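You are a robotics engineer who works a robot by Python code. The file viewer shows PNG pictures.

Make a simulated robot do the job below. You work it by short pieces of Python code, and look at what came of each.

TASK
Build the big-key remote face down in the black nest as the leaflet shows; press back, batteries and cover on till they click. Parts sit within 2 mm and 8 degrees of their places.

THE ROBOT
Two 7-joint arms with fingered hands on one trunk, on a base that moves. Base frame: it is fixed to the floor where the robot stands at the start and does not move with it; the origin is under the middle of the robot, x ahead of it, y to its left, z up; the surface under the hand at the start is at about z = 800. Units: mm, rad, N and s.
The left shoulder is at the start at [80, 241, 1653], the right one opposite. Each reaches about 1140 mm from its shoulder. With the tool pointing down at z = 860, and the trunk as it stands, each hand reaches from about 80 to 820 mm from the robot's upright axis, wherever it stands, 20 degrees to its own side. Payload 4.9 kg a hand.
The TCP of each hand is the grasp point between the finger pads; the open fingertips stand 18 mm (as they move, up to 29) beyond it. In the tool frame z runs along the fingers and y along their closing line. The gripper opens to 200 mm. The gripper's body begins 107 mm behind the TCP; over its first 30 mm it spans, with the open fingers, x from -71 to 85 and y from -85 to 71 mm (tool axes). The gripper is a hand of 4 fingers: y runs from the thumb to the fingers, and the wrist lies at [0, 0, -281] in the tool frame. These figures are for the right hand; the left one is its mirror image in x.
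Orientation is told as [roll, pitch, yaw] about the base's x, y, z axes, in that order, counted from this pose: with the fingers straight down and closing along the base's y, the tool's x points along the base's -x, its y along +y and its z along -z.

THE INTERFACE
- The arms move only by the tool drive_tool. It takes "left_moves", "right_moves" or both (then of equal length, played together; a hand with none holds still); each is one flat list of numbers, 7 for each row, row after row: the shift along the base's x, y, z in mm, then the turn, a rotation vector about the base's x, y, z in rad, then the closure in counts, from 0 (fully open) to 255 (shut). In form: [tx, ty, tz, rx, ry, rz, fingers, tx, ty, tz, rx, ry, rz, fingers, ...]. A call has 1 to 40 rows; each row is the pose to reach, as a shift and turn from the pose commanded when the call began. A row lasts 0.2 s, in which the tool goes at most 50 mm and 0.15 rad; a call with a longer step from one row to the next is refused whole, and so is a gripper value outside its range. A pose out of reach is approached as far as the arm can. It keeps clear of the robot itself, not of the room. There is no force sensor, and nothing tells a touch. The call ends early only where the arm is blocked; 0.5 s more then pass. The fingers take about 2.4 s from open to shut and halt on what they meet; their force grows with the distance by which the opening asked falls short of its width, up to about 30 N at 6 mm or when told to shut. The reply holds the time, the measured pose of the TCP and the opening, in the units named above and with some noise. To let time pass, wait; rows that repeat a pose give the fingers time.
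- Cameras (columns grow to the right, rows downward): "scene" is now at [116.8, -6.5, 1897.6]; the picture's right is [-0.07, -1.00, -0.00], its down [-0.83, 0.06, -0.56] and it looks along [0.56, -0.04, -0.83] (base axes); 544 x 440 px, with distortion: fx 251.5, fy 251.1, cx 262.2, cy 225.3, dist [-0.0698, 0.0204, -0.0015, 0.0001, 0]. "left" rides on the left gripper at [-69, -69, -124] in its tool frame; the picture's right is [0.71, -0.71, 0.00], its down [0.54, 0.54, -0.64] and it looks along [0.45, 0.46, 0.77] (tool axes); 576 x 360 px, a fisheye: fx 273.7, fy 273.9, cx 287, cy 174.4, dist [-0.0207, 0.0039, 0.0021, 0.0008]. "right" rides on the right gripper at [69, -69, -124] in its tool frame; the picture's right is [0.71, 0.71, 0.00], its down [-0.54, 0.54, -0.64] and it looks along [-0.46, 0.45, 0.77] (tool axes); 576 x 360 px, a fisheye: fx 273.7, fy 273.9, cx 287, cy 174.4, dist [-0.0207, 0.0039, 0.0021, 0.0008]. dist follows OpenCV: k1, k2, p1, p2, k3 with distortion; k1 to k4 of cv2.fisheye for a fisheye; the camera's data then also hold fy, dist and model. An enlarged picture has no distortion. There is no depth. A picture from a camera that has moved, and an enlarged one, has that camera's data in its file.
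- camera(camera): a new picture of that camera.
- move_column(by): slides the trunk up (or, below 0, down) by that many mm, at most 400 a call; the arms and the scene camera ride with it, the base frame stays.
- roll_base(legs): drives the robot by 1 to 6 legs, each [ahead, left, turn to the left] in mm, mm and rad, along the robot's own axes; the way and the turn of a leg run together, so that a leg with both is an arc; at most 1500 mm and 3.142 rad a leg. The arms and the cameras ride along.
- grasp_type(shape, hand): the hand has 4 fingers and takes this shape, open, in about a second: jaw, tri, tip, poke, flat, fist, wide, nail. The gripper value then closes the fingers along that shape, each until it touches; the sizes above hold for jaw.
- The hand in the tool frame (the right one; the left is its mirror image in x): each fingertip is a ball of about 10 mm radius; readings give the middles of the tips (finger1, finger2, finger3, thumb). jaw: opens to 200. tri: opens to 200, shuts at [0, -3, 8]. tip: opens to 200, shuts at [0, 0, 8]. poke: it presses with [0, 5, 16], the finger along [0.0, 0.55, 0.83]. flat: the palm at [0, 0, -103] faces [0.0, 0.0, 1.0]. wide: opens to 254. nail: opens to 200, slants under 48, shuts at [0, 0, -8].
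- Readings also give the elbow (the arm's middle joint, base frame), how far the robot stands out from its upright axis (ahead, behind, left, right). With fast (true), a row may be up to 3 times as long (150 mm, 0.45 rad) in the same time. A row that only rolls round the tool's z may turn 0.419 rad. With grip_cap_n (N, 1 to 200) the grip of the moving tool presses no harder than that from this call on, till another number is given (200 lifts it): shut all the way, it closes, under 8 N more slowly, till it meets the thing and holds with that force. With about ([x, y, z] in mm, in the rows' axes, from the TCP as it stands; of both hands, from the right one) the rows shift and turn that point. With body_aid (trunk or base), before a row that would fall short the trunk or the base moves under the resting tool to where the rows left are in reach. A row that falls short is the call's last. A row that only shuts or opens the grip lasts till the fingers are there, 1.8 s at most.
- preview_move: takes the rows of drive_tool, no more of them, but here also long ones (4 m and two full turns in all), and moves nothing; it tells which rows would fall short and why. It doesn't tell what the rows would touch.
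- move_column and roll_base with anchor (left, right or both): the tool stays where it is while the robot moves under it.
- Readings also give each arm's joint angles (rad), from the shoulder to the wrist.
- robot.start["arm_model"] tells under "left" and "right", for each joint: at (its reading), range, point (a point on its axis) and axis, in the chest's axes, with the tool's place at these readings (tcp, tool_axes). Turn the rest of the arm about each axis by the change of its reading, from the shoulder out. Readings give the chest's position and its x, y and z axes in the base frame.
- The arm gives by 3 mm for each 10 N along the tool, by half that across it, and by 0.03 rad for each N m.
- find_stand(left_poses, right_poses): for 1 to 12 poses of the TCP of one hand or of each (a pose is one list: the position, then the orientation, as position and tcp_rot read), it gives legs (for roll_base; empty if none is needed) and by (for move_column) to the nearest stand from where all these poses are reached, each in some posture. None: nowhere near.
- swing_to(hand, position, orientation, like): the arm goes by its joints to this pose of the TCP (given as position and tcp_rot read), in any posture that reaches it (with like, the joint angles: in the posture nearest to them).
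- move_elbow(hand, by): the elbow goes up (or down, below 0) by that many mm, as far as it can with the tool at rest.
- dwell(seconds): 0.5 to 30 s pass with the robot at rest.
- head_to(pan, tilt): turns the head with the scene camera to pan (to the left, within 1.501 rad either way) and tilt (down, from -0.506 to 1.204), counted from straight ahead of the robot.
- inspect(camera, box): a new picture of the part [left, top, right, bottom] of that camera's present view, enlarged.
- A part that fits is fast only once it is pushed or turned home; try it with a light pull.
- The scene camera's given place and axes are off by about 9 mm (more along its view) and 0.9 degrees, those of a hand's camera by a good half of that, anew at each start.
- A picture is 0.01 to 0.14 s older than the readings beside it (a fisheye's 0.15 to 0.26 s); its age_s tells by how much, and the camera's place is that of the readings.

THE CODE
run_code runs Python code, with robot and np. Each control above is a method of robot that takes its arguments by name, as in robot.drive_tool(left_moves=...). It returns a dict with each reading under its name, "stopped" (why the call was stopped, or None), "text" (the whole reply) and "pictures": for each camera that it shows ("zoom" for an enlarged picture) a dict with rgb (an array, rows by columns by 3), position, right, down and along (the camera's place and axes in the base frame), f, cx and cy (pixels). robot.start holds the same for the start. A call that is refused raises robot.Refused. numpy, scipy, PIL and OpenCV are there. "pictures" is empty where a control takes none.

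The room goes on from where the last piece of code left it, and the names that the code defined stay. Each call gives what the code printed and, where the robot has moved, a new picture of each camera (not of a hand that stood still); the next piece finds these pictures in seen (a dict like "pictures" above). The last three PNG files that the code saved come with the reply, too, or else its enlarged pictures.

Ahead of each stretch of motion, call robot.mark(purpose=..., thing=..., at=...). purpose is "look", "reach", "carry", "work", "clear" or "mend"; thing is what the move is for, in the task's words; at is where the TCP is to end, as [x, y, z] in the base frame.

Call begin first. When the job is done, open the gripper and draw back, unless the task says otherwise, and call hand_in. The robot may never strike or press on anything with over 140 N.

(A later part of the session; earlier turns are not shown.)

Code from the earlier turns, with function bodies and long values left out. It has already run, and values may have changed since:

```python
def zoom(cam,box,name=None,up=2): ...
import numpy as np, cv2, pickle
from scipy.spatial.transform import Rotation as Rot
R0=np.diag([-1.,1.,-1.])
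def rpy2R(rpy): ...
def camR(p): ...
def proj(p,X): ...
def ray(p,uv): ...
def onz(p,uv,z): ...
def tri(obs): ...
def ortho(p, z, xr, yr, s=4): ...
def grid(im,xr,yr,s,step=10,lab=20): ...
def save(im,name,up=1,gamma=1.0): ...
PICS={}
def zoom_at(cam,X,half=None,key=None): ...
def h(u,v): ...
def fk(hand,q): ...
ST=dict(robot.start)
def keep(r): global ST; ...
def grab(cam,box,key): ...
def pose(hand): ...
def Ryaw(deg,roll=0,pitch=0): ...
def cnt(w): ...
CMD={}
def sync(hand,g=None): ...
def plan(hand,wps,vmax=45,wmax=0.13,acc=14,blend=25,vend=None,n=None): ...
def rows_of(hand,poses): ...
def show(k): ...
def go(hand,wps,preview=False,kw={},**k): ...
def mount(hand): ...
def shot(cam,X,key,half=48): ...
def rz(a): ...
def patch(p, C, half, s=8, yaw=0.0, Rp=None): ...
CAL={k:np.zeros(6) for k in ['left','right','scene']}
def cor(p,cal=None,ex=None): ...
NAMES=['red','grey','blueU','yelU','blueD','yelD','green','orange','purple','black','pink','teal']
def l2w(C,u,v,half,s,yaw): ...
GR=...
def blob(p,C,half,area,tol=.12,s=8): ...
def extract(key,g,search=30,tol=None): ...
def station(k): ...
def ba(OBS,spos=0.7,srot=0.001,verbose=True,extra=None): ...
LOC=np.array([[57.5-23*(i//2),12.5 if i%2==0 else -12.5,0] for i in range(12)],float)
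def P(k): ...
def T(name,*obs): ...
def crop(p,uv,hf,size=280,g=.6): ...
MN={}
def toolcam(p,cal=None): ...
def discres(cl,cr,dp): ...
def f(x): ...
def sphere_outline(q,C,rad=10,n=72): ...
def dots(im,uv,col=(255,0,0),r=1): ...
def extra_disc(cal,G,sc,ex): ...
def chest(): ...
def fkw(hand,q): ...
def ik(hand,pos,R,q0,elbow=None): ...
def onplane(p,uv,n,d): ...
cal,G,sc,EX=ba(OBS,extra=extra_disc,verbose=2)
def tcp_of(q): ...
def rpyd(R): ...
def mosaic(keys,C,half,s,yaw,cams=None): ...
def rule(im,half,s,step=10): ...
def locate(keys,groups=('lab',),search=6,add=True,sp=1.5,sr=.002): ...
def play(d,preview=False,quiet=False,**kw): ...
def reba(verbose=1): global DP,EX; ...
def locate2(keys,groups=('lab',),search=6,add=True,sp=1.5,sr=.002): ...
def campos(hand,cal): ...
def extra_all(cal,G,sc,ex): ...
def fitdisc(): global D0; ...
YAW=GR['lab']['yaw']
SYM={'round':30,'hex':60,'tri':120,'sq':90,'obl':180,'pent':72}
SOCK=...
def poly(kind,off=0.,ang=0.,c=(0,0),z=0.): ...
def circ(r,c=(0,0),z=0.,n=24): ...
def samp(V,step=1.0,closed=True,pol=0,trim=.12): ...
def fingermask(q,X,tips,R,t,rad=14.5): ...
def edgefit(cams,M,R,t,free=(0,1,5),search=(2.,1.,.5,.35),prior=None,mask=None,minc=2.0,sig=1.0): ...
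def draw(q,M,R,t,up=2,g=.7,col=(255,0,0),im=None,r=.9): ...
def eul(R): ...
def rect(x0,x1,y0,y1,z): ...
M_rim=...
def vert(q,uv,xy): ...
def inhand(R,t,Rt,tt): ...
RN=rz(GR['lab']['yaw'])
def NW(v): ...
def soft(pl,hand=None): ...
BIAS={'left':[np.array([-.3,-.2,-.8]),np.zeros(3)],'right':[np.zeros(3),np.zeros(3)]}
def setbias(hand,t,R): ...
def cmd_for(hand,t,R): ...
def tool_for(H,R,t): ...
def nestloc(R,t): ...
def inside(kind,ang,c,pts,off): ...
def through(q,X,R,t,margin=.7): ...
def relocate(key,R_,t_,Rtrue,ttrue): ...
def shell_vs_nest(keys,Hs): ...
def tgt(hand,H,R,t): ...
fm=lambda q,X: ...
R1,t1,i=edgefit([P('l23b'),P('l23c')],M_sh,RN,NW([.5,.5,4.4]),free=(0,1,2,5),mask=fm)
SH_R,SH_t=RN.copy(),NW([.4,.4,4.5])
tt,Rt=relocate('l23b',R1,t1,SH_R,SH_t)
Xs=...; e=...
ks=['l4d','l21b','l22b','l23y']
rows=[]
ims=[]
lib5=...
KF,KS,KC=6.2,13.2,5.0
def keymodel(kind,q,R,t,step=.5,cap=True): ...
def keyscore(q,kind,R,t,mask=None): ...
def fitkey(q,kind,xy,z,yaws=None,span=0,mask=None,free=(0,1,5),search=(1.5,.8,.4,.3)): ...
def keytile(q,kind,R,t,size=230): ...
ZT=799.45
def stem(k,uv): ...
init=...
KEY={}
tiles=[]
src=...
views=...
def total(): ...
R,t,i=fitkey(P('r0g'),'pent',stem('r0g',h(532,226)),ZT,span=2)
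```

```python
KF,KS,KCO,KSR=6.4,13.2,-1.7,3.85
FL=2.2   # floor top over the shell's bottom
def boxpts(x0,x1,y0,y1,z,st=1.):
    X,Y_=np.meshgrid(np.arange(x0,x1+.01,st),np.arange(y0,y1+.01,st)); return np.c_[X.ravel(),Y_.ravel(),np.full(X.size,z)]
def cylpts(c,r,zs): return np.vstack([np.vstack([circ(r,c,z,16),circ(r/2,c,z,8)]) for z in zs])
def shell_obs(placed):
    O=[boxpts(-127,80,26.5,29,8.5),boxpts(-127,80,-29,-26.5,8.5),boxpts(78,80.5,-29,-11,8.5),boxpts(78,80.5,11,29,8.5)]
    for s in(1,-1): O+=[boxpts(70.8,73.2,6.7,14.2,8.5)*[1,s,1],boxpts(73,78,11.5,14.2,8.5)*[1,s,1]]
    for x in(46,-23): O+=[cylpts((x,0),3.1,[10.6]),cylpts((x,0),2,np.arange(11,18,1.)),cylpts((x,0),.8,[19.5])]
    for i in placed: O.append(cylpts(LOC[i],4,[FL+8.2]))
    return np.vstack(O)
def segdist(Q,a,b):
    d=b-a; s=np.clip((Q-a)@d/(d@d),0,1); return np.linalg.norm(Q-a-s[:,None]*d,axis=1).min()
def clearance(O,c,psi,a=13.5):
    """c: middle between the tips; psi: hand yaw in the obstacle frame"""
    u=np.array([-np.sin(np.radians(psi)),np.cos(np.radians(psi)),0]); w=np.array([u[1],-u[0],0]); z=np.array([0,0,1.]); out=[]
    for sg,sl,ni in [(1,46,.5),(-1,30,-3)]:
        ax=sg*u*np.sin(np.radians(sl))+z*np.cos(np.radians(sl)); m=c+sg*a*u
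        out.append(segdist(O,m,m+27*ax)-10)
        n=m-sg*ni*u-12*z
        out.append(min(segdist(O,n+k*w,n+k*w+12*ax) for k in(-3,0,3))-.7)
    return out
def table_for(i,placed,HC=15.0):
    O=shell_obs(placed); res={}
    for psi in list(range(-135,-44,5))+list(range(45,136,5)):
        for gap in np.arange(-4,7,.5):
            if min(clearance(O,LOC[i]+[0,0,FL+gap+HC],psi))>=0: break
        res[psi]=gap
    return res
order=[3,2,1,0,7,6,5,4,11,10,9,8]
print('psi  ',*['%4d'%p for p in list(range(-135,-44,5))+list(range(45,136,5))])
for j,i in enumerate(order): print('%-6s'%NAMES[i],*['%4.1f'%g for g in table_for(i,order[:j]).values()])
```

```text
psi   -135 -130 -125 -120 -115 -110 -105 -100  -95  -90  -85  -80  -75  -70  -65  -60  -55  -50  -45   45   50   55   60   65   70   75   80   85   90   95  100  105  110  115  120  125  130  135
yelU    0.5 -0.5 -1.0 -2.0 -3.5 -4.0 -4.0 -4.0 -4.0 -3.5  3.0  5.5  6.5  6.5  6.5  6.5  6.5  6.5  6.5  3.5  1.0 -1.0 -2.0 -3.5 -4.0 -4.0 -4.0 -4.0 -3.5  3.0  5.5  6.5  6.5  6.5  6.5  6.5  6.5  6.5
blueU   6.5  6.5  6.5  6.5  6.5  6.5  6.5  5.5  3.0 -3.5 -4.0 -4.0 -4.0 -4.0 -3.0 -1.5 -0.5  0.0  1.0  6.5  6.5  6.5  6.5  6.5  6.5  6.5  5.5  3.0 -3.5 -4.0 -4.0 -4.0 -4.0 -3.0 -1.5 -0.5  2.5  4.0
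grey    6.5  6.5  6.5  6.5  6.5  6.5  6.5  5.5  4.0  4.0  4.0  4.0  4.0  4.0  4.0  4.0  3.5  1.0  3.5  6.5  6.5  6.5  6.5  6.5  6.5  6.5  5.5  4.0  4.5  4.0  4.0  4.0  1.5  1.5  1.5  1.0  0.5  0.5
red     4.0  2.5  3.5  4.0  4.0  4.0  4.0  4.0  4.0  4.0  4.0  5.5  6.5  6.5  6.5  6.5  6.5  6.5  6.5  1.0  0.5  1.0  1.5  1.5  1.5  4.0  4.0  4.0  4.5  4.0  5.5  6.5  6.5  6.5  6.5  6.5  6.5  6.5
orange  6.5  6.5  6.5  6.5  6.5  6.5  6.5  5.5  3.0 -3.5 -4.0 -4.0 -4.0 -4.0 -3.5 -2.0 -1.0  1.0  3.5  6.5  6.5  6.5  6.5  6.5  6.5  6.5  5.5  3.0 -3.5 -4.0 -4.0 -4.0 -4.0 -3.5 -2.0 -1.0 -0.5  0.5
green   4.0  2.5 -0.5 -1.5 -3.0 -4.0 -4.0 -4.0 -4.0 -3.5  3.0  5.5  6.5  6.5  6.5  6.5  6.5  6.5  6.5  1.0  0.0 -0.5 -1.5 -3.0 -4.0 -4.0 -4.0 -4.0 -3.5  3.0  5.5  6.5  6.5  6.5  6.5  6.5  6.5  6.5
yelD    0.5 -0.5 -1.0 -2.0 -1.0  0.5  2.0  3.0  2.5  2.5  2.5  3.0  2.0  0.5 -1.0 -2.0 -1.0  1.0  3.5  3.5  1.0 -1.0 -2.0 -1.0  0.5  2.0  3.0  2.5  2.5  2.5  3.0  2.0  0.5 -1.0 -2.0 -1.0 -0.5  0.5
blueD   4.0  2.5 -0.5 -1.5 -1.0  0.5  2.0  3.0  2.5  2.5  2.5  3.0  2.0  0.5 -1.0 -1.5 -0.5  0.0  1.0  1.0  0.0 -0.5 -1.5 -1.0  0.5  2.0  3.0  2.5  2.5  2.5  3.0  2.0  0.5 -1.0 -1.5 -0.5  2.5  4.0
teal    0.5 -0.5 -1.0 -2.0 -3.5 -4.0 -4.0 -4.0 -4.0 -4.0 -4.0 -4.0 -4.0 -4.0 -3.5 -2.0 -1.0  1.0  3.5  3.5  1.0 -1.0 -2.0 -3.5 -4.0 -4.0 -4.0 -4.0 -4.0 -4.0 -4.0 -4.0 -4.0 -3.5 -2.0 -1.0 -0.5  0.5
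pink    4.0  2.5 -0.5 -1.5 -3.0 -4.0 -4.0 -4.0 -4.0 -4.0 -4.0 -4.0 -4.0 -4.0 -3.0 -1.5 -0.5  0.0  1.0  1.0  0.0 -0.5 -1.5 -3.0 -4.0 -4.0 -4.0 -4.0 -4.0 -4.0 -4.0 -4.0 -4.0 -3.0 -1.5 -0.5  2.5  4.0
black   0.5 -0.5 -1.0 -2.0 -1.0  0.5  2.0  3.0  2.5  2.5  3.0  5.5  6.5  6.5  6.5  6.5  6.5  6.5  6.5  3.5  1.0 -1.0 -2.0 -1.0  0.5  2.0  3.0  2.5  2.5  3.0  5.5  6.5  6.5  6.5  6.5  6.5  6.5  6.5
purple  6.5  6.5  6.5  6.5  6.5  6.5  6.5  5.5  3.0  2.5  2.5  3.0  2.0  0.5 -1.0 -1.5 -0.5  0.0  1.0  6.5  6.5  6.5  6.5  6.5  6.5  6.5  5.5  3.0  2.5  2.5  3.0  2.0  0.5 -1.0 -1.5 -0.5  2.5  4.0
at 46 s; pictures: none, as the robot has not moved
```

```python
print('psi  ',*['%4d'%p for p in list(range(-135,-44,5))+list(range(45,136,5))])
order=[1,0,3,2]
for j,i in enumerate(order): print('%-6s'%NAMES[i],*['%4.1f'%g for g in table_for(i,order[:j]).values()])
O=shell_obs([])
for i in (0,1):
    print(NAMES[i],[(p,next((g for g in np.arange(-4,7,.5) if min(clearance(O,LOC[i]+[0,0,FL+g+15],p))>=0),9)) for p in range(-180,180,10)])
```

```text
psi   -135 -130 -125 -120 -115 -110 -105 -100  -95  -90  -85  -80  -75  -70  -65  -60  -55  -50  -45   45   50   55   60   65   70   75   80   85   90   95  100  105  110  115  120  125  130  135
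grey    6.5  6.5  6.5  6.5  6.5  6.5  6.5  5.5  4.0  4.0  4.0  4.0  4.0  4.0  4.0  4.0  3.5  1.0  3.5  6.5  6.5  6.5  6.5  6.5  6.5  6.5  5.5  4.0  4.5  4.0  4.0  4.0  1.5  1.5  1.5  1.0  0.5  0.5
red     4.0  2.5  3.5  4.0  4.0  4.0  4.0  4.0  4.0  4.0  4.0  5.5  6.5  6.5  6.5  6.5  6.5  6.5  6.5  1.0  0.5  1.0  1.5  1.5  1.5  4.0  4.0  4.0  4.5  4.0  5.5  6.5  6.5  6.5  6.5  6.5  6.5  6.5
yelU    0.5 -0.5 -1.0 -2.0 -1.0  0.5  1.0  1.5  1.5  2.0  3.0  5.5  6.5  6.5  6.5  6.5  6.5  6.5  6.5  3.5  1.0 -1.0 -2.0 -1.0  0.5  2.0  3.0  2.5  2.5  3.0  5.5  6.5  6.5  6.5  6.5  6.5  6.5  6.5
blueU   6.5  6.5  6.5  6.5  6.5  6.5  6.5  5.5  3.0  2.0  1.5  1.5  1.0  0.5 -1.0 -1.5 -0.5  0.0  1.0  6.5  6.5  6.5  6.5  6.5  6.5  6.5  5.5  3.0  2.5  2.5  3.0  2.0  0.5 -1.0 -1.5 -0.5  2.5  4.0
red [(-180, np.float64(3.0)), (-170, np.float64(1.5)), (-160, np.float64(4.0)), (-150, np.float64(4.0)), (-140, np.float64(4.0)), (-130, np.float64(2.5)), (-120, np.float64(4.0)), (-110, np.float64(4.0)), (-100, np.float64(4.0)), (-90, np.float64(4.0)), (-80, np.float64(5.5)), (-70, 9), (-60, 9), (-50, 9), (-40, 9), (-30, 9), (-20, 9), (-10, 9), (0, np.float64(3.5)), (10, np.float64(4.0)), (20, np.float64(3.5)), (30, np.float64(3.0)), (40, np.float64(2.0)), (50, np.float64(0.5)), (60, np.float64(1.5)), (70, np.float64(1.5)), (80, np.float64(4.0)), (90, np.float64(4.5)), (100, np.float64(5.5)), (110, 9), (120, 9), (130, 9), (140, 9), (150, 9), (160, 9), (170, 9)]
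grey [(-180, np.float64(3.0)), (-170, 9), (-160, 9), (-150, 9), (-140, 9), (-130, 9), (-120, 9), (-110, 9), (-100, np.float64(5.5)), (-90, np.float64(4.0)), (-80, np.float64(4.0)), (-70, np.float64(4.0)), (-60, np.float64(4.0)), (-50, np.float64(1.0)), (-40, np.float64(4.0)), (-30, np.float64(4.0)), (-20, np.float64(4.0)), (-10, np.float64(4.0)), (0, np.float64(4.0)), (10, 9), (20, 9), (30, 9), (40, 9), (50, 9), (60, 9), (70, 9), (80, np.float64(5.5)), (90, np.float64(4.5)), (100, np.float64(4.0)), (110, np.float64(1.5)), (120, np.float64(1.5)), (130, np.float64(0.5)), (140, np.float64(1.5)), (150, np.float64(2.5)), (160, np.float64(3.0)), (170, np.float64(3.5))]
at 46 s; pictures: none, as the robot has not moved
```

```python
lib6=r'''
HC=15.0
def wrap(a,m=360): return (a+m/2)%m-m/2
def yaw_of(R): return rpyd(R)[2]
def guess(hand,key):
    """station pose from the command, the TCP reading and the camera reading"""
    q=cor(PICS[key]); tc,Rc=tcp_of(q); tr,Rr=pose(hand); tb=CMD[hand][0]+BIAS0[hand]
    t=.5*tb+.25*tc+.25*tr; R=Rot.from_matrix([Rc,Rr]).mean().as_matrix()
    m,Rm=MN[hand]; cal=CAL[hand]; pos=t+R@(m+Rm@cal[:3]); Rn=R@Rm@Rot.from_rotvec(cal[3:]).as_matrix()
    EX[station(key)]=np.r_[pos-q['position'],Rot.from_matrix(Rn@camR(q).T).as_rotvec()]; return t,R
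def fmask(hand,tt,Rt):
    tips=np.array(ST[hand+'_fingertips']); return lambda q,X:fingermask(q,X,tips,Rt,tt)
NP=[100]
def nk(hand): NP[0]+=1; return hand[0]+str(NP[0])
def see_key(hand,name,wide=False):
    K=KEY[name]; k=nk(hand); shot(hand,K['t']+[0,0,6],k,48); tt,Rt=guess(hand,k); q=P(k); fm=fmask(hand,tt,Rt)
    R,t,i=fitkey(q,K['kind'],K['t'],ZT,yaws=None if wide else K['yaw']+np.array([-8,0,8]),span=2.5 if wide else 1.5,mask=fm)
    y=K['yaw']+wrap(eul(R)[2]-K['yaw'],SYM[K['kind']]); print(name,'was',K['t'],round(K['yaw'],1),'now',t,round(y,1),i,'| rel tcp',t-tt)
    K.update(t=t,yaw=y); setbias(hand,tt,Rt); return k,R,t
def keyview(k,kind,R,t,name='a.png',hf=26):
    q=P(k); uv=proj(q,t+[0,0,7])[0]; hf=hf*q['f']/((t-q['position'])@q['along']); size=760; s=size/(2*hf)
    save(dots(crop(q,uv,hf,size),(proj(q,t+keymodel(kind,q,R,t,.8)[:,:3]@R.T)-uv)*s+size/2-.5,(255,0,0),1.2),name)
def pick_yaw(name,sock,psi,near):
    K=KEY[name]; y=psi+K['yaw']-SOCK[sock][1]; return near+wrap(y-near,SYM[K['kind']])
'''
open('lib6.py','w').write(lib6); exec(lib6)
BIAS0={'left':np.array([.1,0,-.6]),'right':np.zeros(3)}
BIAS['left']=[BIAS0['left'].copy(),np.zeros(3)]
PSI=-105; yw=pick_yaw('yellowL',3,PSI,-10); print(yw)
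tg=KEY['yellowL']['t']+[0,0,HC+8+28]
robot.mark(purpose='reach',thing='yellow triangle key',at=tg.tolist())
pl=soft(plan('left',[([880,225,868],Ryaw(yw*.45),cnt(16)),(tg,Ryaw(yw),cnt(14))],vmax=30,acc=9))
r=play({'left':pl})
k,R,t=see_key('left','yellowL'); keyview(k,'tri',R,t)
```

```text
-22.086484143548546
left t 48.1 pos [911.5 269.3 848.1] err [ 0.78 -0.43 -2.35] rpy [ -0.06  -0.06 -22.23] rerr [-0.07 -0.03 -0.14] w 14.9 q [-1.398, 0.471, 1.869, 1.772, -0.447, -1.616, 0.654] chestz 1552.1
  tips [[-144.0, -0.3, -11.6], [-0.8, 16.3, 8.3], [145.3, -0.3, -11.8], [0.6, -15.8, 8.3]]
yellowL was [910.72 269.73 799.45] 82.9 now [910.13 269.22 799.45] 82.9 {'n': 70, 'med': 0.026, 'inl': 0.89, 'score': 4.75} | rel tcp [ -1.28  -0.09 -49.65]
bias [ 0.69 -0.42 -1.35] [-0.06 -0.06 -0.12]
at 48 s; pictures: scene, left, a.png
```

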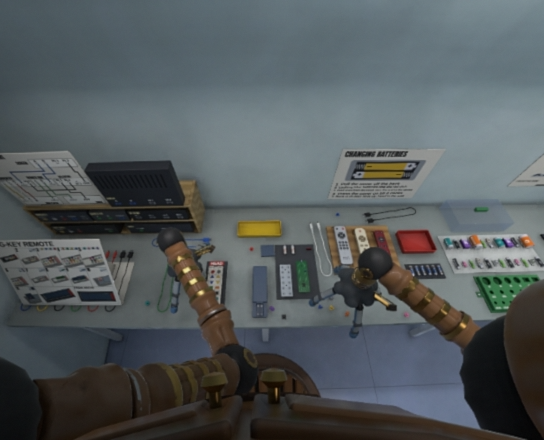

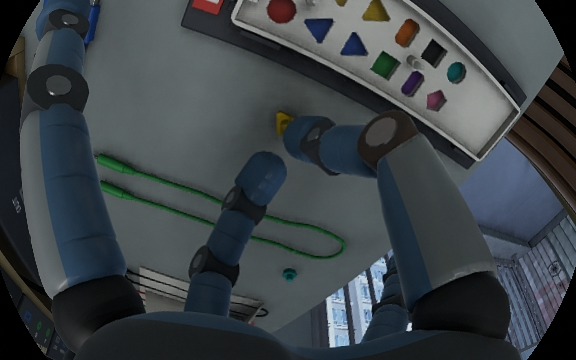

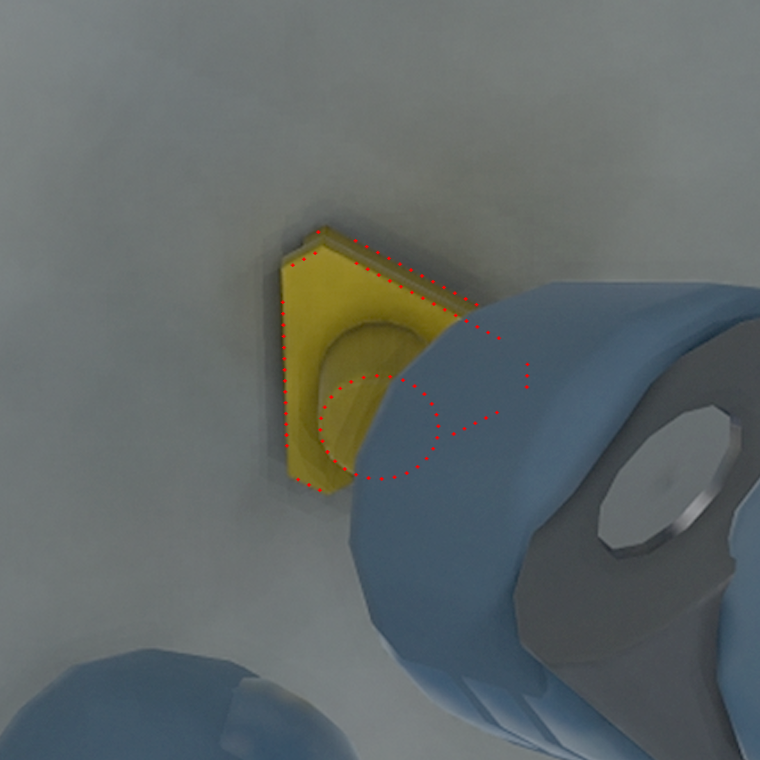

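```python
def shell_model(placed): return np.vstack([samp(poly(k,-1.1,a,LOC[i],1.5),1.2,pol=1) for i,(k,a) in enumerate(SOCK) if i not in placed]+[M_rim])
PLACED=[]
def see_shell(hand,keys=None,extra_mask=None,pts=([20,0,6],[-80,0,6]),free=range(6)):
    keys=keys or []
    for p_ in pts:
        k=nk(hand); shot(hand,NW(p_),k,80); keys.append(k)
    tt,Rt=guess(hand,keys[0]); fm=fmask(hand,tt,Rt); m=fm if extra_mask is None else (lambda q,X:fm(q,X)&extra_mask(q,X))
    R1,t1,i=edgefit([P(k) for k in keys],shell_model(PLACED),SH_R,SH_t,free=free,search=(2.5,1.5,.7,.35),prior=np.array([2,2,2,.003,.003,.006]),mask=m,minc=3)
    print('shell seen off by',t1-SH_t,eul(R1@SH_R.T),i); tt,Rt=relocate(keys[0],R1,t1,SH_R,SH_t); setbias(hand,tt,Rt); return keys,tt,Rt
ks,tt,Rt=see_shell('left',pts=([20,0,6],[-60,0,6]))
K=KEY['yellowL']; R,t,i=fitkey(P(k),'tri',K['t'],ZT,yaws=[K['yaw']],mask=fmask('left',tt,Rt)); print(t,eul(R),i); K['t']=t
tg,Rg=cmd_for('left',t+[0,0,HC+8],Ryaw(yw))
robot.mark(purpose='reach',thing='yellow triangle key',at=tg.tolist())
pl=soft(plan('left',[(tg+[0,0,14],Rg,cnt(14)),(tg,Rg,cnt(14))],vmax=12,acc=5,blend=5))
r=play({'left':pl})
ks,tt,Rt=see_shell('left',pts=([20,0,6],[-60,0,6]))
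k=nk('left'); shot('left',t+[0,0,6],k,48); R,t,i=fitkey(P(k),'tri',K['t'],ZT,yaws=[K['yaw']],mask=fmask('left',tt,Rt)); print(t,eul(R),i,'in tool',Rt.T@(t-tt)); keyview(k,'tri',R,t)
```

```text
shell seen off by [-0.37 -0.16 -0.09] [-0.01 -0.27  0.06] {'n': 854, 'med': 0.038, 'inl': 0.96}
bias [ 1.31 -0.3  -1.37] [-0.05  0.21 -0.18]
[910.55 269.35 799.45] [ 0.    0.   82.76] {'n': 70, 'med': 0.026, 'inl': 0.86, 'score': 4.7}
left t 49.3 pos [908.7 268.4 823.5] err [-0.53 -1.25 -0.32] rpy [  0.06  -0.06 -22.17] rerr [-0.02  0.14 -0.26] w 14.8 q [-1.403, 0.464, 1.894, 1.717, -0.436, -1.559, 0.661] chestz 1552.1
  tips [[-146.4, -0.3, -12.2], [0.7, 17.0, 8.1], [145.8, 0.2, -13.0], [0.5, -16.0, 8.6]]
shell seen off by [-0.6  -0.84 -0.89] [-0.02 -0.18 -0.01] {'n': 739, 'med': 0.039, 'inl': 0.98}
bias [0.46 0.64 0.19] [ 0.    0.31 -0.23]
[910.53 269.44 799.45] [ 0.    0.   83.04] {'n': 57, 'med': 0.026, 'inl': 0.91, 'score': 5.11} in tool [-1.14 -0.48 24.56]
at 49 s; pictures: scene, left, a.png
```

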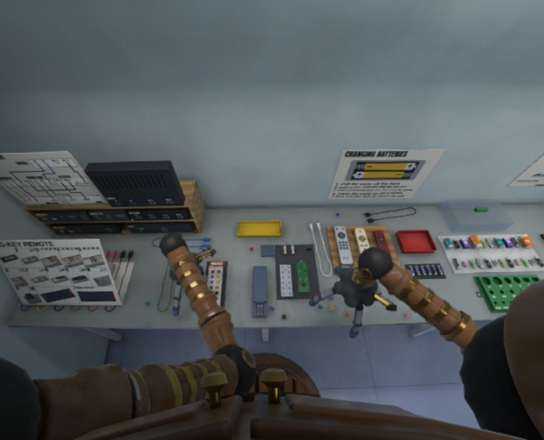

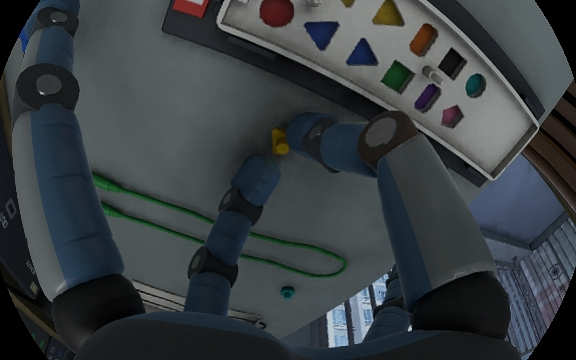

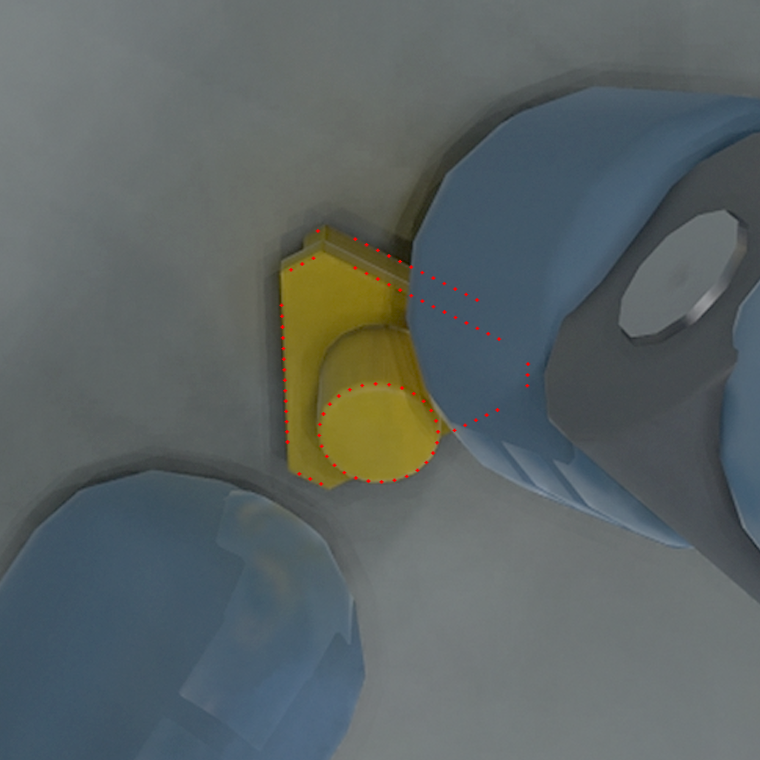

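```python
K['t']=t
tg,Rg=cmd_for('left',t+[0,0,HC+8],Ryaw(yw)); Rg=CMD['left'][1]
robot.mark(purpose='reach',thing='yellow triangle key',at=tg.tolist())
r=play({'left':[(tg,Rg,cnt(14)),(tg,Rg,cnt(14)),(tg,Rg,255),(tg,Rg,255),(tg,Rg,255)]},grip_cap_n=2)
ks,tt,Rt=see_shell('left',pts=([20,0,6],[-60,0,6]))
k=nk('left'); shot('left',t+[0,0,6],k,48); R,t,i=fitkey(P(k),'tri',K['t'],ZT,yaws=[K['yaw']],mask=fmask('left',tt,Rt)); print(t,eul(R),i,'in tool',Rt.T@(t-tt)); keyview(k,'tri',R,t)
```

```text
left t 51.0 pos [909.9 268.2 822.1] err [-0.17 -0.6  -0.16] rpy [  0.06  -0.06 -22.17] rerr [-0.02  0.14 -0.26] w 7.1 q [-1.4, 0.464, 1.89, 1.712, -0.436, -1.553, 0.665] chestz 1552.1
  tips [[-137.0, -0.2, -6.2], [0.2, 13.4, 8.1], [136.2, -0.5, -4.7], [0.1, -13.4, 7.5]]
shell seen off by [-0.38 -0.54 -0.23] [ 0.03 -0.16  0.07] {'n': 778, 'med': 0.034, 'inl': 0.98}
bias [ 0.63  0.24 -0.06] [-0.01  0.26 -0.25]
[910.37 268.55 799.45] [ 0.    0.   78.36] {'n': 25, 'med': 0.008, 'inl': 0.96, 'score': 5.32} in tool [ 0.11 -0.59 22.74]
at 51 s; pictures: scene, left, a.png
```

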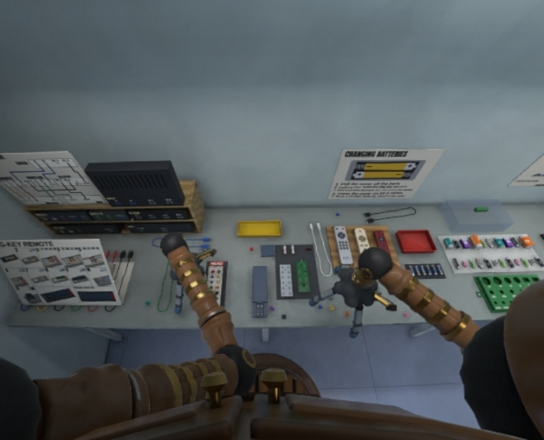

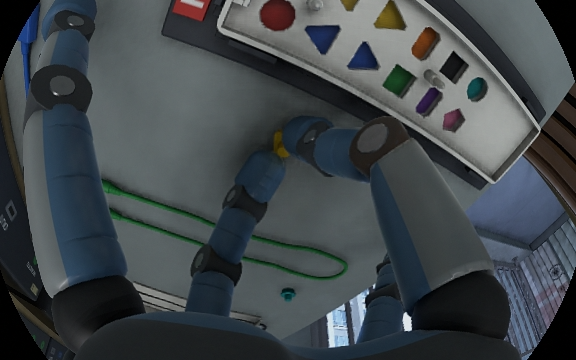

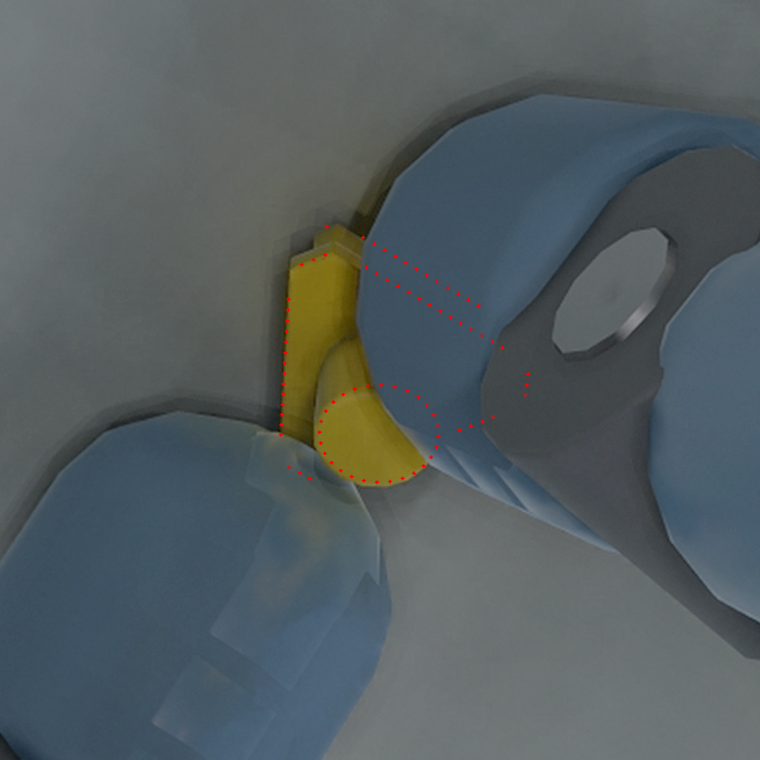

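```python
Hk=inhand(R,t,Rt,tt); print(Hk[1],eul(R0@Hk[0]))
robot.mark(purpose='reach',thing='blue triangle key',at=[768,-224,850])
keep(robot.grasp_type(shape='tip',hand='right')); sync('right',0)
def sock_pose(i,gap): return SH_R@rz(np.radians(SOCK[i][1])), SH_t+SH_R@(LOC[i]+[0,0,FL+gap])
def key_target(hand,H,kind,i,gap,psi,level=True):
    """tool pose that holds the key gap mm over its hole, by the symmetric turn nearest to psi"""
    Rk,tk=sock_pose(i,gap); best=None
    for s in range(0,360,SYM[kind]):
        t_,R_=tool_for(H,Rk@rz(np.radians(s)),tk); e=abs(wrap(yaw_of(R_)-psi-np.degrees(YAW)))
        if best is None or e<best[0]: best=(e,t_,R_)
    _,t_,R_=best
    if not level: R_=Ryaw(yaw_of(R_)); t_=tk-R_@H[1]
    return cmd_for(hand,t_,R_)
tg,Rg=key_target('left',Hk,'tri',3,7,PSI); print(tg,rpyd(Rg))
p0,Rc,_=CMD['left']
pl=soft(plan('left',[(p0+[0,0,14],Rc,255),([p0[0],p0[1]-8,864],('turn',-10),255),(np.r_[tg[:2],864],Rg,255),(tg,Rg,255)],vmax=30,wmax=.14,acc=6,blend=12))
pr=plan('right',[([760,-250,905],Ryaw(-13),cnt(14))],n=11)
print(len(pl),play({'left':pl,'right':pr},preview=True))
robot.mark(purpose='carry',thing='yellow triangle key',at=tg.tolist())
r=play({'left':pl,'right':pr})
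ks,tt,Rt=see_shell('left',pts=([20,0,6],[-60,0,6]))
k=nk('left'); shot('left',tt+Rt@[0,0,16],k,48); keyview(k,'tri',Rt@Hk[0],tt+Rt@Hk[1])
kr=nk('right'); shot('right',tt+Rt@[0,0,16],kr,48); save(PICS[kr]['rgb'],'b.png',2,.7)
```

```text
[ 0.11 -0.59 22.74] [ -0.05   0.03 100.52]
[918.58 173.81 845.75] [   0.26    0.13 -103.51]
18 every row is in reach
left fingertips at the last pose, as now bent (base frame): [[886.0, 40.0, 850.0], [931.0, 170.0, 837.0], [950.0, 307.0, 850.0], [904.0, 177.0, 836.0]]
right fingertips at the last pose, as now bent (base frame): [[621.0, -217.0, 914.0], [784.0, -143.0, 896.0], [898.0, -281.0, 914.0], [735.0, -356.0, 896.0]]
left t 56.0 pos [917.4 172.2 844.8] err [-1.18 -1.61 -0.95] rpy [   0.29    0.23 -103.82] rerr [ 0.09 -0.05 -0.31] w 6.1 q [-1.663, 0.251, 1.71, 1.728, -0.251, -1.681, -0.323] chestz 1552.2
  tips [[-137.0, -0.2, -6.2], [-0.4, 11.3, 8.2], [138.3, 0.0, -6.7], [0.3, -12.9, 6.6]]
right t 56.0 pos [ 758.9 -249.5  903.3] err [-1.1  0.5 -1.7] rpy [ -0.06  -0.11 -12.89] rerr [-0.08 -0.1   0.11] w 14.6 q [1.599, 0.909, -2.34, 2.199, 0.6, -1.489, -0.426] chestz 1552.2
  tips [[142.9, 0.2, -11.4], [0.3, 8.2, 3.4], [-142.6, -0.2, -11.5], [0.1, -13.4, 5.3]]
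shell seen off by [ 1.14 -1.   -0.72] [ 0.03 -0.06 -0.53] {'n': 539, 'med': 0.03, 'inl': 0.93}
bias [-1.25  1.04 -0.11] [ 0.08 -0.02  0.25]
at 56 s; pictures: scene, right, left, a.png, b.png
```

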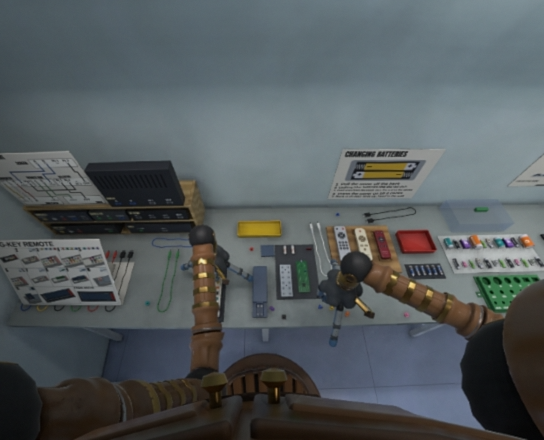

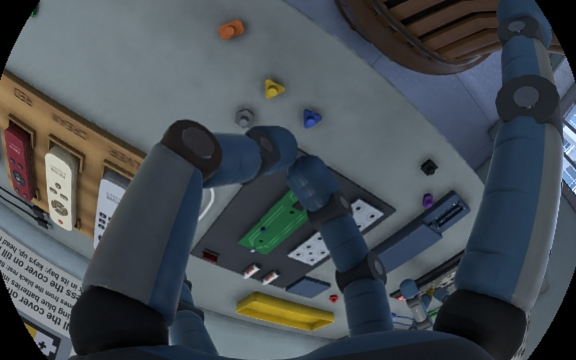

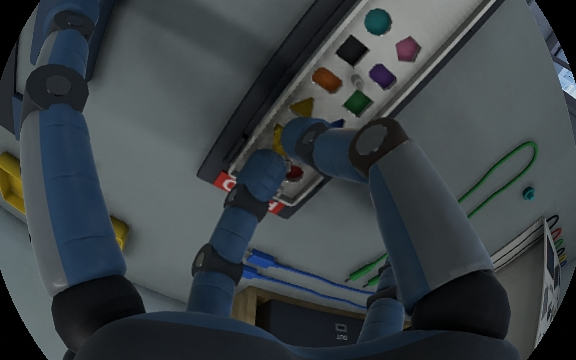

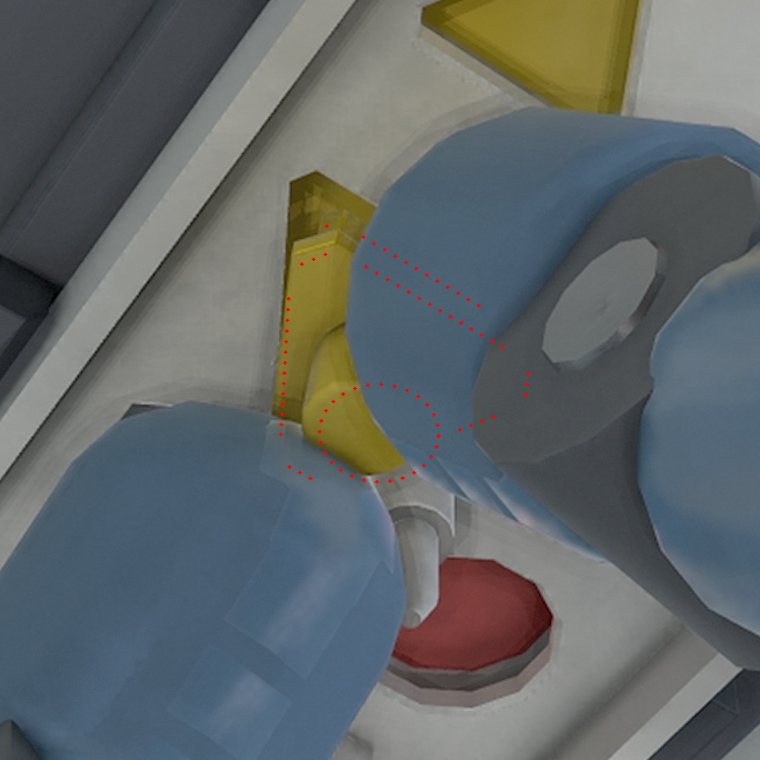

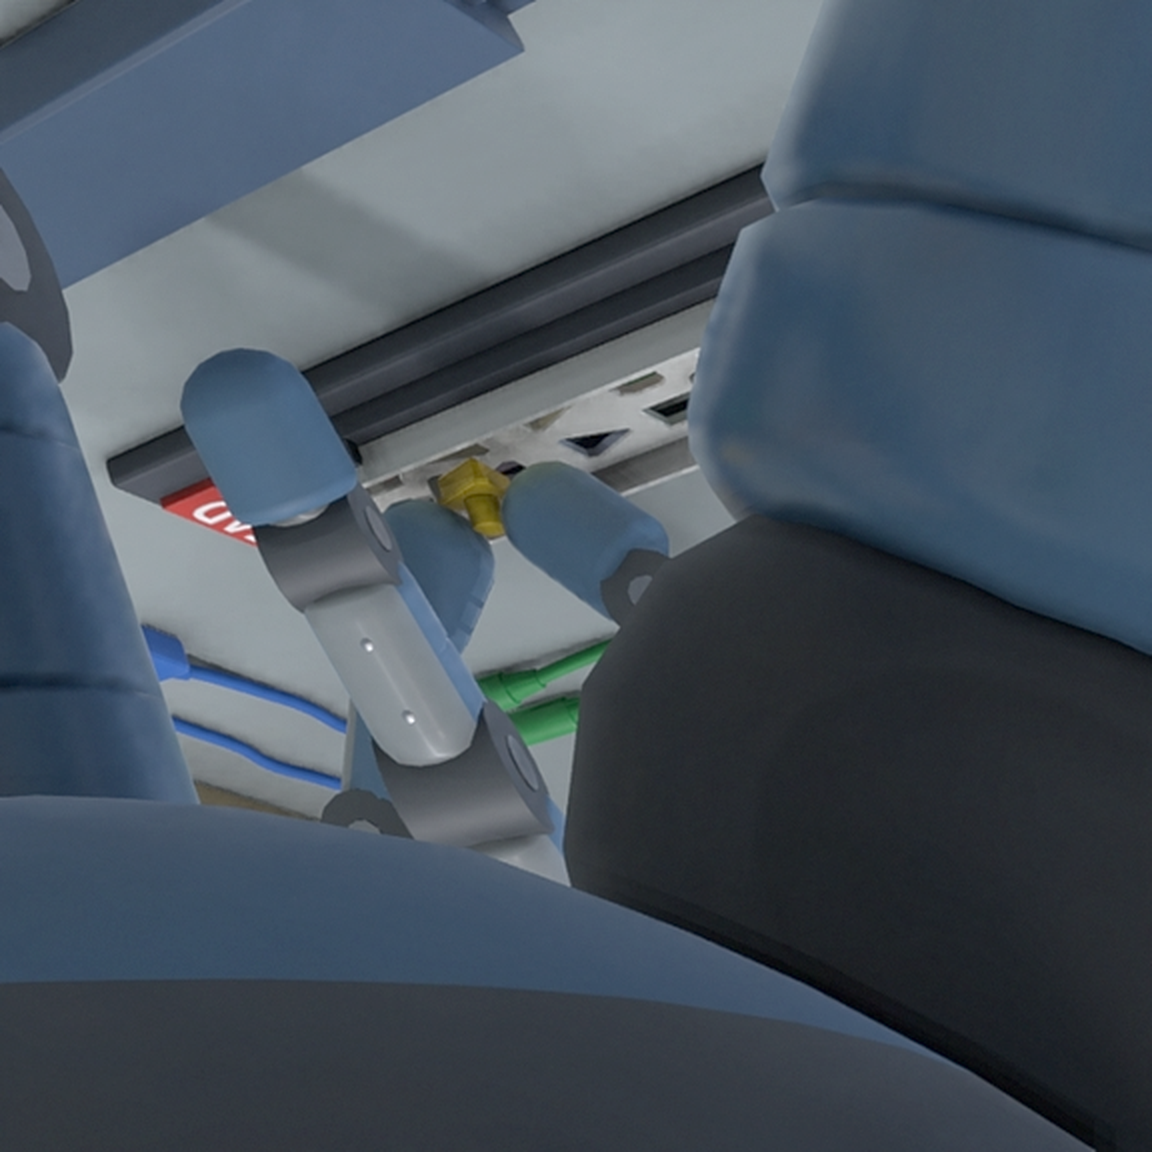

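```python
def handmask(q,X,tips,R,t,extra=0.,spare=True):
    ok=np.ones(len(X),bool); d=X-q['position']; D=np.linalg.norm(d,axis=1); d=d/D[:,None]; S=[]
    for tip,sl,sg in [(tips[1],46,1),(tips[3],30,-1)]:
        s,c=np.sin(np.radians(sl)),np.cos(np.radians(sl)); ax=np.array([0,sg*s,-c]); do=np.array([0,sg*c,s]); a=np.array([0,tip[1],tip[2]]); b=a+27*ax; e=b+45*np.array([0,sg*.6,-.8])
        S+=[(a,10.0)]+[(a+ax*l+do*1.6,r_) for l,r_ in [(3,11.6),(8,12.3),(14,12.5),(20,12.5),(27,13.5)]]+[(b+(e-b)*u,13.5) for u in (.2,.4,.6,.8,1)]
        e2=np.array([0,sg*55,-108.]); S+=[(e+(e2-e)*u,16) for u in (.25,.5,.75,1)]
    if spare:
        for tip in (tips[0],tips[2]):
            b=np.array([np.sign(tip[0])*55,0,-108.]); S+=[(tip+(b-tip)*u,14) for u in np.linspace(0,1,12)]
    for pt,rr in S:
        v=t+R@pt-q['position']; al=d@v; ok&=~((np.linalg.norm(v-d*al[:,None],axis=1)<rr+extra)&(al<D+3)&(al>0))
    return ok
def fmask(hand,tt,Rt,extra=.4):
    tips=np.array(ST[hand+'_fingertips']); return lambda q,X:handmask(q,X,tips,Rt,tt,extra)
def both(*ms): return lambda q,X:np.logical_and.reduce([m(q,X) for m in ms])
km=nk('right'); shot('right',GR['mat']['C'],km,60); km2=nk('right'); shot('right',NW([-70,0,10]),km2,48)
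tr,Rr=guess('right',km); locate2([km],('mat',),sp=1,sr=.002)
fl=fmask('left',tt,Rt); fr=fmask('right',*tcp_of(P(km)),extra=2)
R1,t1,i=edgefit([P(kr),P(km2)],M_rim,SH_R,SH_t,free=(0,1,2),search=(2,1,.5),prior=np.array([1,1,1,1,1,1.]),mask=both(fl,fr)); print('rim from right',t1-SH_t,i)
im=draw(P(kr),M_rim,R1,t1,up=3); Rk,tk=Rt@Hk[0],tt+Rt@Hk[1]
def stem_sides(q,R,t,z0=7.5,z1=12.5):
    o=R.T@(q['position']-t); a=np.array([-o[1],o[0],0]); a*=4/np.linalg.norm(a)
    return np.vstack([samp([s*a+[0,0,z0],s*a+[0,0,z1]],.5,closed=False,trim=0) for s in(1,-1)])
def heldmodel(kind,q,R,t):
    M=keymodel(kind,q,R,t,.4); return np.vstack([M,stem_sides(q,R,t)])
im=draw(P(kr),heldmodel('tri',P(kr),Rk,tk+t1-SH_t),Rk,tk+t1-SH_t,up=3,im=im,col=(0,255,0),r=.5); save(im[560:960,480:980],'b.png',2)
fm=fmask('left',tt,Rt); q=P(k)
R2,t2,i=edgefit([q],heldmodel('tri',q,Rk,tk),Rk,tk-[0,0,1.2],free=range(6),search=(1.2,.8,.4,.25),prior=np.array([1,1,1.5,.06,.06,.06]),mask=fm,minc=1); Hn=inhand(R2,t2,Rt,tt); print(Hn[1],eul(R0@Hn[0]),i)
M=heldmodel('tri',q,R2,t2); vis=fm(q,t2+M[:,:3]@R2.T); uv=proj(q,t2+[0,0,7])[0]; hf=16*q['f']/((t2-q['position'])@q['along']); s=760/(2*hf)
im=crop(q,uv,hf,760); pp=(proj(q,t2+M[:,:3]@R2.T)-uv)*s+379.5; dots(im,pp[vis],(255,0,0),1.5); dots(im,pp[~vis],(0,255,255),1); save(im,'a.png')
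```

```text
[('r114', 'mat', 0), ('r114', 'mat', 1), ('r114', 'mat', 2), ('r114', 'mat', 3), ('r114', 'mat', 10), ('r114', 'mat', 11)] [-0.62  0.29 -0.7 ] [-0.03  0.02  0.04]
rim from right [-0.02 -0.3  -0.25] {'n': 36, 'med': 0.153, 'inl': 0.47}
[-0.65 -1.57 22.49] [ 2.94  5.36 99.54] {'n': 62, 'med': 0.013, 'inl': 0.98}
at 56 s; pictures: b.png, a.png
```

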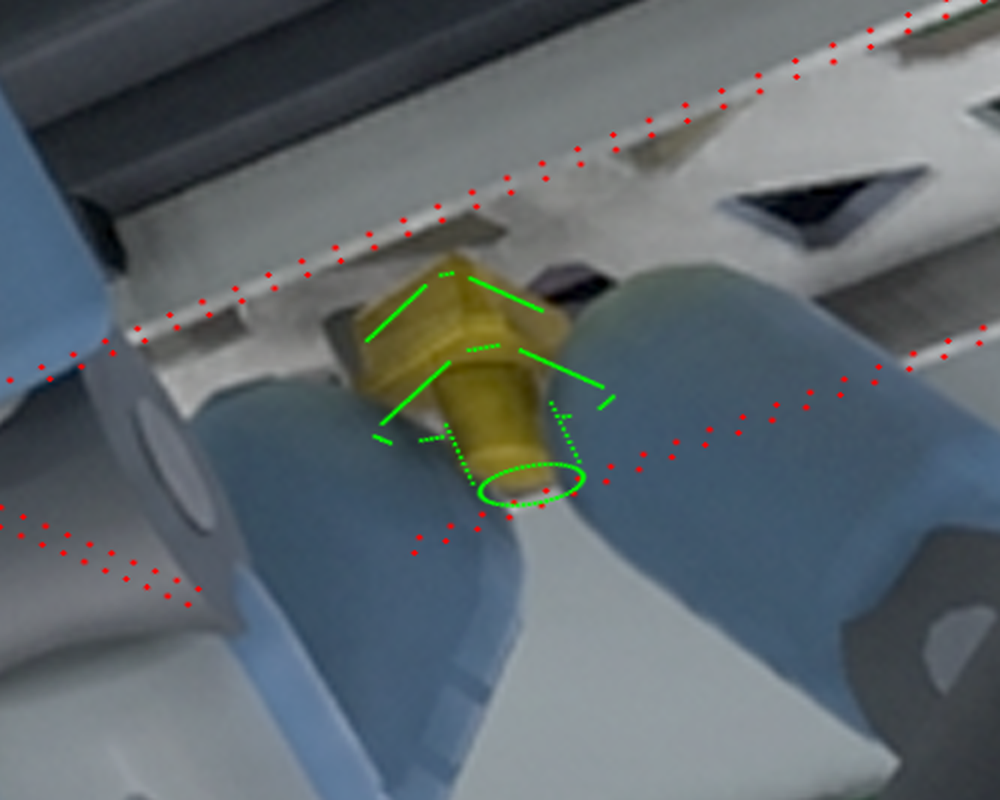

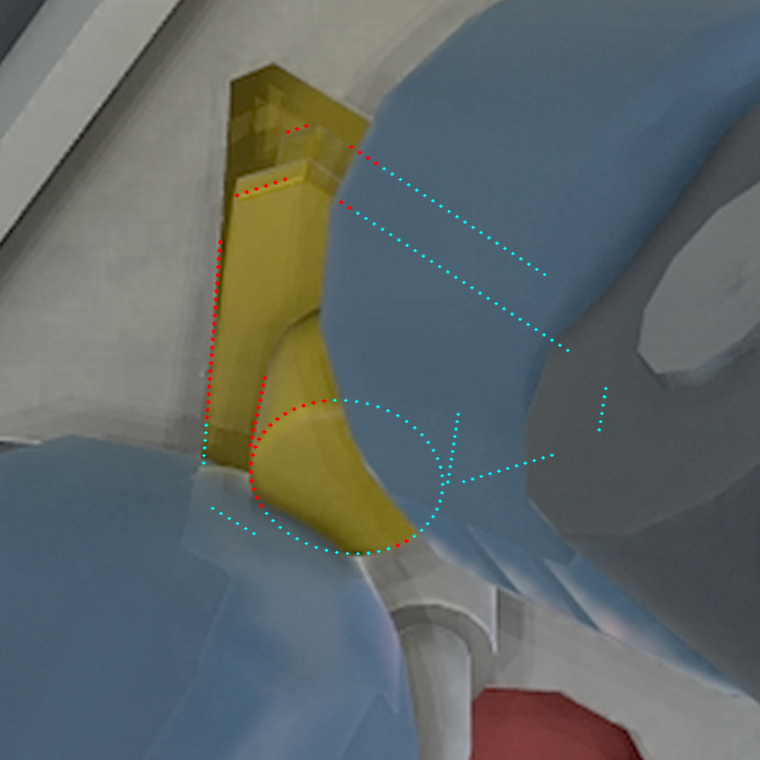

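```python
def over_rim(q,X):
    o=SH_R.T@(q['position']-SH_t); Xl=(X-SH_t)@SH_R; c=o+(Xl-o)*((8.6-o[2])/(Xl[:,2]-o[2]))[:,None]
    return (Xl[:,2]>8)|((np.abs(c[:,1])<26)&(c[:,0]<77)&(c[:,0]>-126))
def keyhide(tk):
    def m(q,X):
        d=X-q['position']; d/=np.linalg.norm(d,axis=1)[:,None]; v=tk+[0,0,6]-q['position']; return np.linalg.norm(v-d*(d@v)[:,None],axis=1)>11.5
    return m
Mh=np.vstack([samp(poly(kk,-.85,a,LOC[j],1.8),.6,pol=1) for j,(kk,a) in enumerate(SOCK)])
R1,t1,i=edgefit([P(kr),P(km2)],np.vstack([Mh,M_rim]),SH_R,SH_t,free=(0,1,2),search=(2,1,.6),prior=np.array([1,1,1,1,1,1.]),mask=both(fl,fr,over_rim,keyhide(tk))); print('shell from right',t1-SH_t,i)
relocate(kr,R1,t1,SH_R,SH_t)
qs=[P(k),P(kr)]
def fit2(qs,kind,R,t,mask,prior=np.array([1.5,1.5,1.5,.08,.08,.08]),search=(1.2,.8,.5,.3)):
    Ms=[heldmodel(kind,q,R,t) for q in qs]; own=np.concatenate([np.full(len(M),j) for j,M in enumerate(Ms)]); M=np.vstack(Ms)
    def m(q,X): return mask(q,X)&(own==[j for j,qq in enumerate(qs) if qq is q][0])
    return edgefit(qs,M,R,t,free=range(6),search=search,prior=prior,mask=m,minc=1)
R3,t3,i=fit2(qs,'tri',R2,t2,fm); Hn=inhand(R3,t3,Rt,tt); print(Hn[1],eul(R0@Hn[0]),i)
def heldtile(q,kind,R,t,mask,size=560,hf=15):
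    M=heldmodel(kind,q,R,t); vis=mask(q,t+M[:,:3]@R.T); uv=proj(q,t+[0,0,7])[0]; hf=hf*q['f']/((t-q['position'])@q['along']); s=size/(2*hf)
    im=crop(q,uv,hf,size); pp=(proj(q,t+M[:,:3]@R.T)-uv)*s+size/2-.5; dots(im,pp[vis],(255,0,0),1.3); return dots(im,pp[~vis],(0,255,255),.7)
save(np.hstack([heldtile(q,'tri',R3,t3,fm) for q in qs]),'a.png')
def rel_sock(kind,i,R,t):
    Rk,tk=sock_pose(i,0); e=eul(SH_R.T@R); zt=SH_R.T@R[:,2]
    print('key vs hole: xyz',SH_R.T@(t-tk),'yaw',round(wrap(e[2]-SOCK[i][1],SYM[kind]),1),'lean',np.degrees(zt[:2]))
rel_sock('tri',3,R3,t3)
```

```text
shell from right [ -6.87 -13.34   5.42] {'n': 82, 'med': 0.111, 'inl': 0.56}
[-0.46 -1.13 23.68] [ 1.21  6.17 98.75] {'n': 188, 'med': 0.064, 'inl': 0.79}
key vs hole: xyz [-2.45  0.26  6.01] yaw -1.3 lean [ 5.84 -1.51]
at 56 s; pictures: a.png
```

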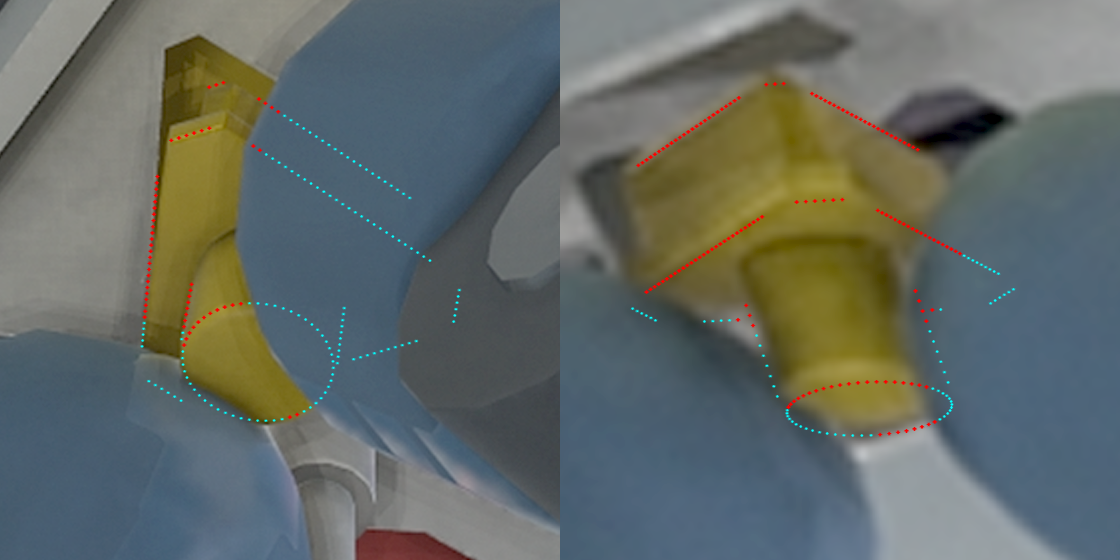

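```python
def shift_cmd(hand,dworld,dyaw=0.,about=None):
    p0,Rc,g=CMD[hand]; Rd=rz(np.radians(dyaw)); p=p0+dworld
    if about is not None: p=p+(Rd@(p0-about)-(p0-about))
    return p,Rd@Rc
a,Rg=shift_cmd('left',SH_R@[2.45,-.26,-3.5],1.3); b=a+[0,0,-4.7]
robot.mark(purpose='carry',thing='yellow triangle key',at=b.tolist())
pl=[(a+[0,0,2],Rg,255),(a,Rg,255)]+[(a+(b-a)*s,Rg,255) for s in (.3,.65,.9,.98,1)]
r=play({'left':pl})
ks,tt,Rt=see_shell('left',pts=([0,0,6],[-60,0,6]))
k=nk('left'); shot('left',tt+Rt@[0,0,16],k,48); kr=nk('right'); shot('right',tt+Rt@[0,0,16],kr,48); EX[station(kr)]=EX[station(km)]
fm=fmask('left',tt,Rt); qs=[P(k),P(kr)]
R3,t3,i=fit2(qs,'tri',Rt@Hn[0],tt+Rt@Hn[1],fm); H2=inhand(R3,t3,Rt,tt); print(H2[1],eul(R0@H2[0]),i); rel_sock('tri',3,R3,t3)
save(np.hstack([heldtile(q,'tri',R3,t3,fm) for q in qs]),'a.png')
```

```text
left t 57.6 pos [921.3 172.5 837.3] err [ 0.29 -0.91 -0.25] rpy [   0.11    0.17 -102.5 ] rerr [ 0.07  0.14 -0.3 ] w 2.4 q [-1.635, 0.257, 1.689, 1.705, -0.257, -1.665, -0.302] chestz 1552.3
  tips [[-140.6, 0.5, -8.0], [-0.2, 8.8, 7.1], [136.8, 0.0, -5.5], [0.2, -9.9, 7.7]]
shell seen off by [ 1.91 -0.98 -1.78] [-0.04 -0.06  0.02] {'n': 566, 'med': 0.028, 'inl': 0.95}
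bias [-1.77  0.64  1.3 ] [ 0.16  0.13 -0.25]
[-0.99  2.79 25.54] [-11.99  -2.19  78.19] {'n': 90, 'med': 0.061, 'inl': 0.73}
key vs hole: xyz [ 3.24 -1.56 -2.63] yaw -21.0 lean [ 2.13 11.65]
at 58 s; pictures: scene, left, a.png
```

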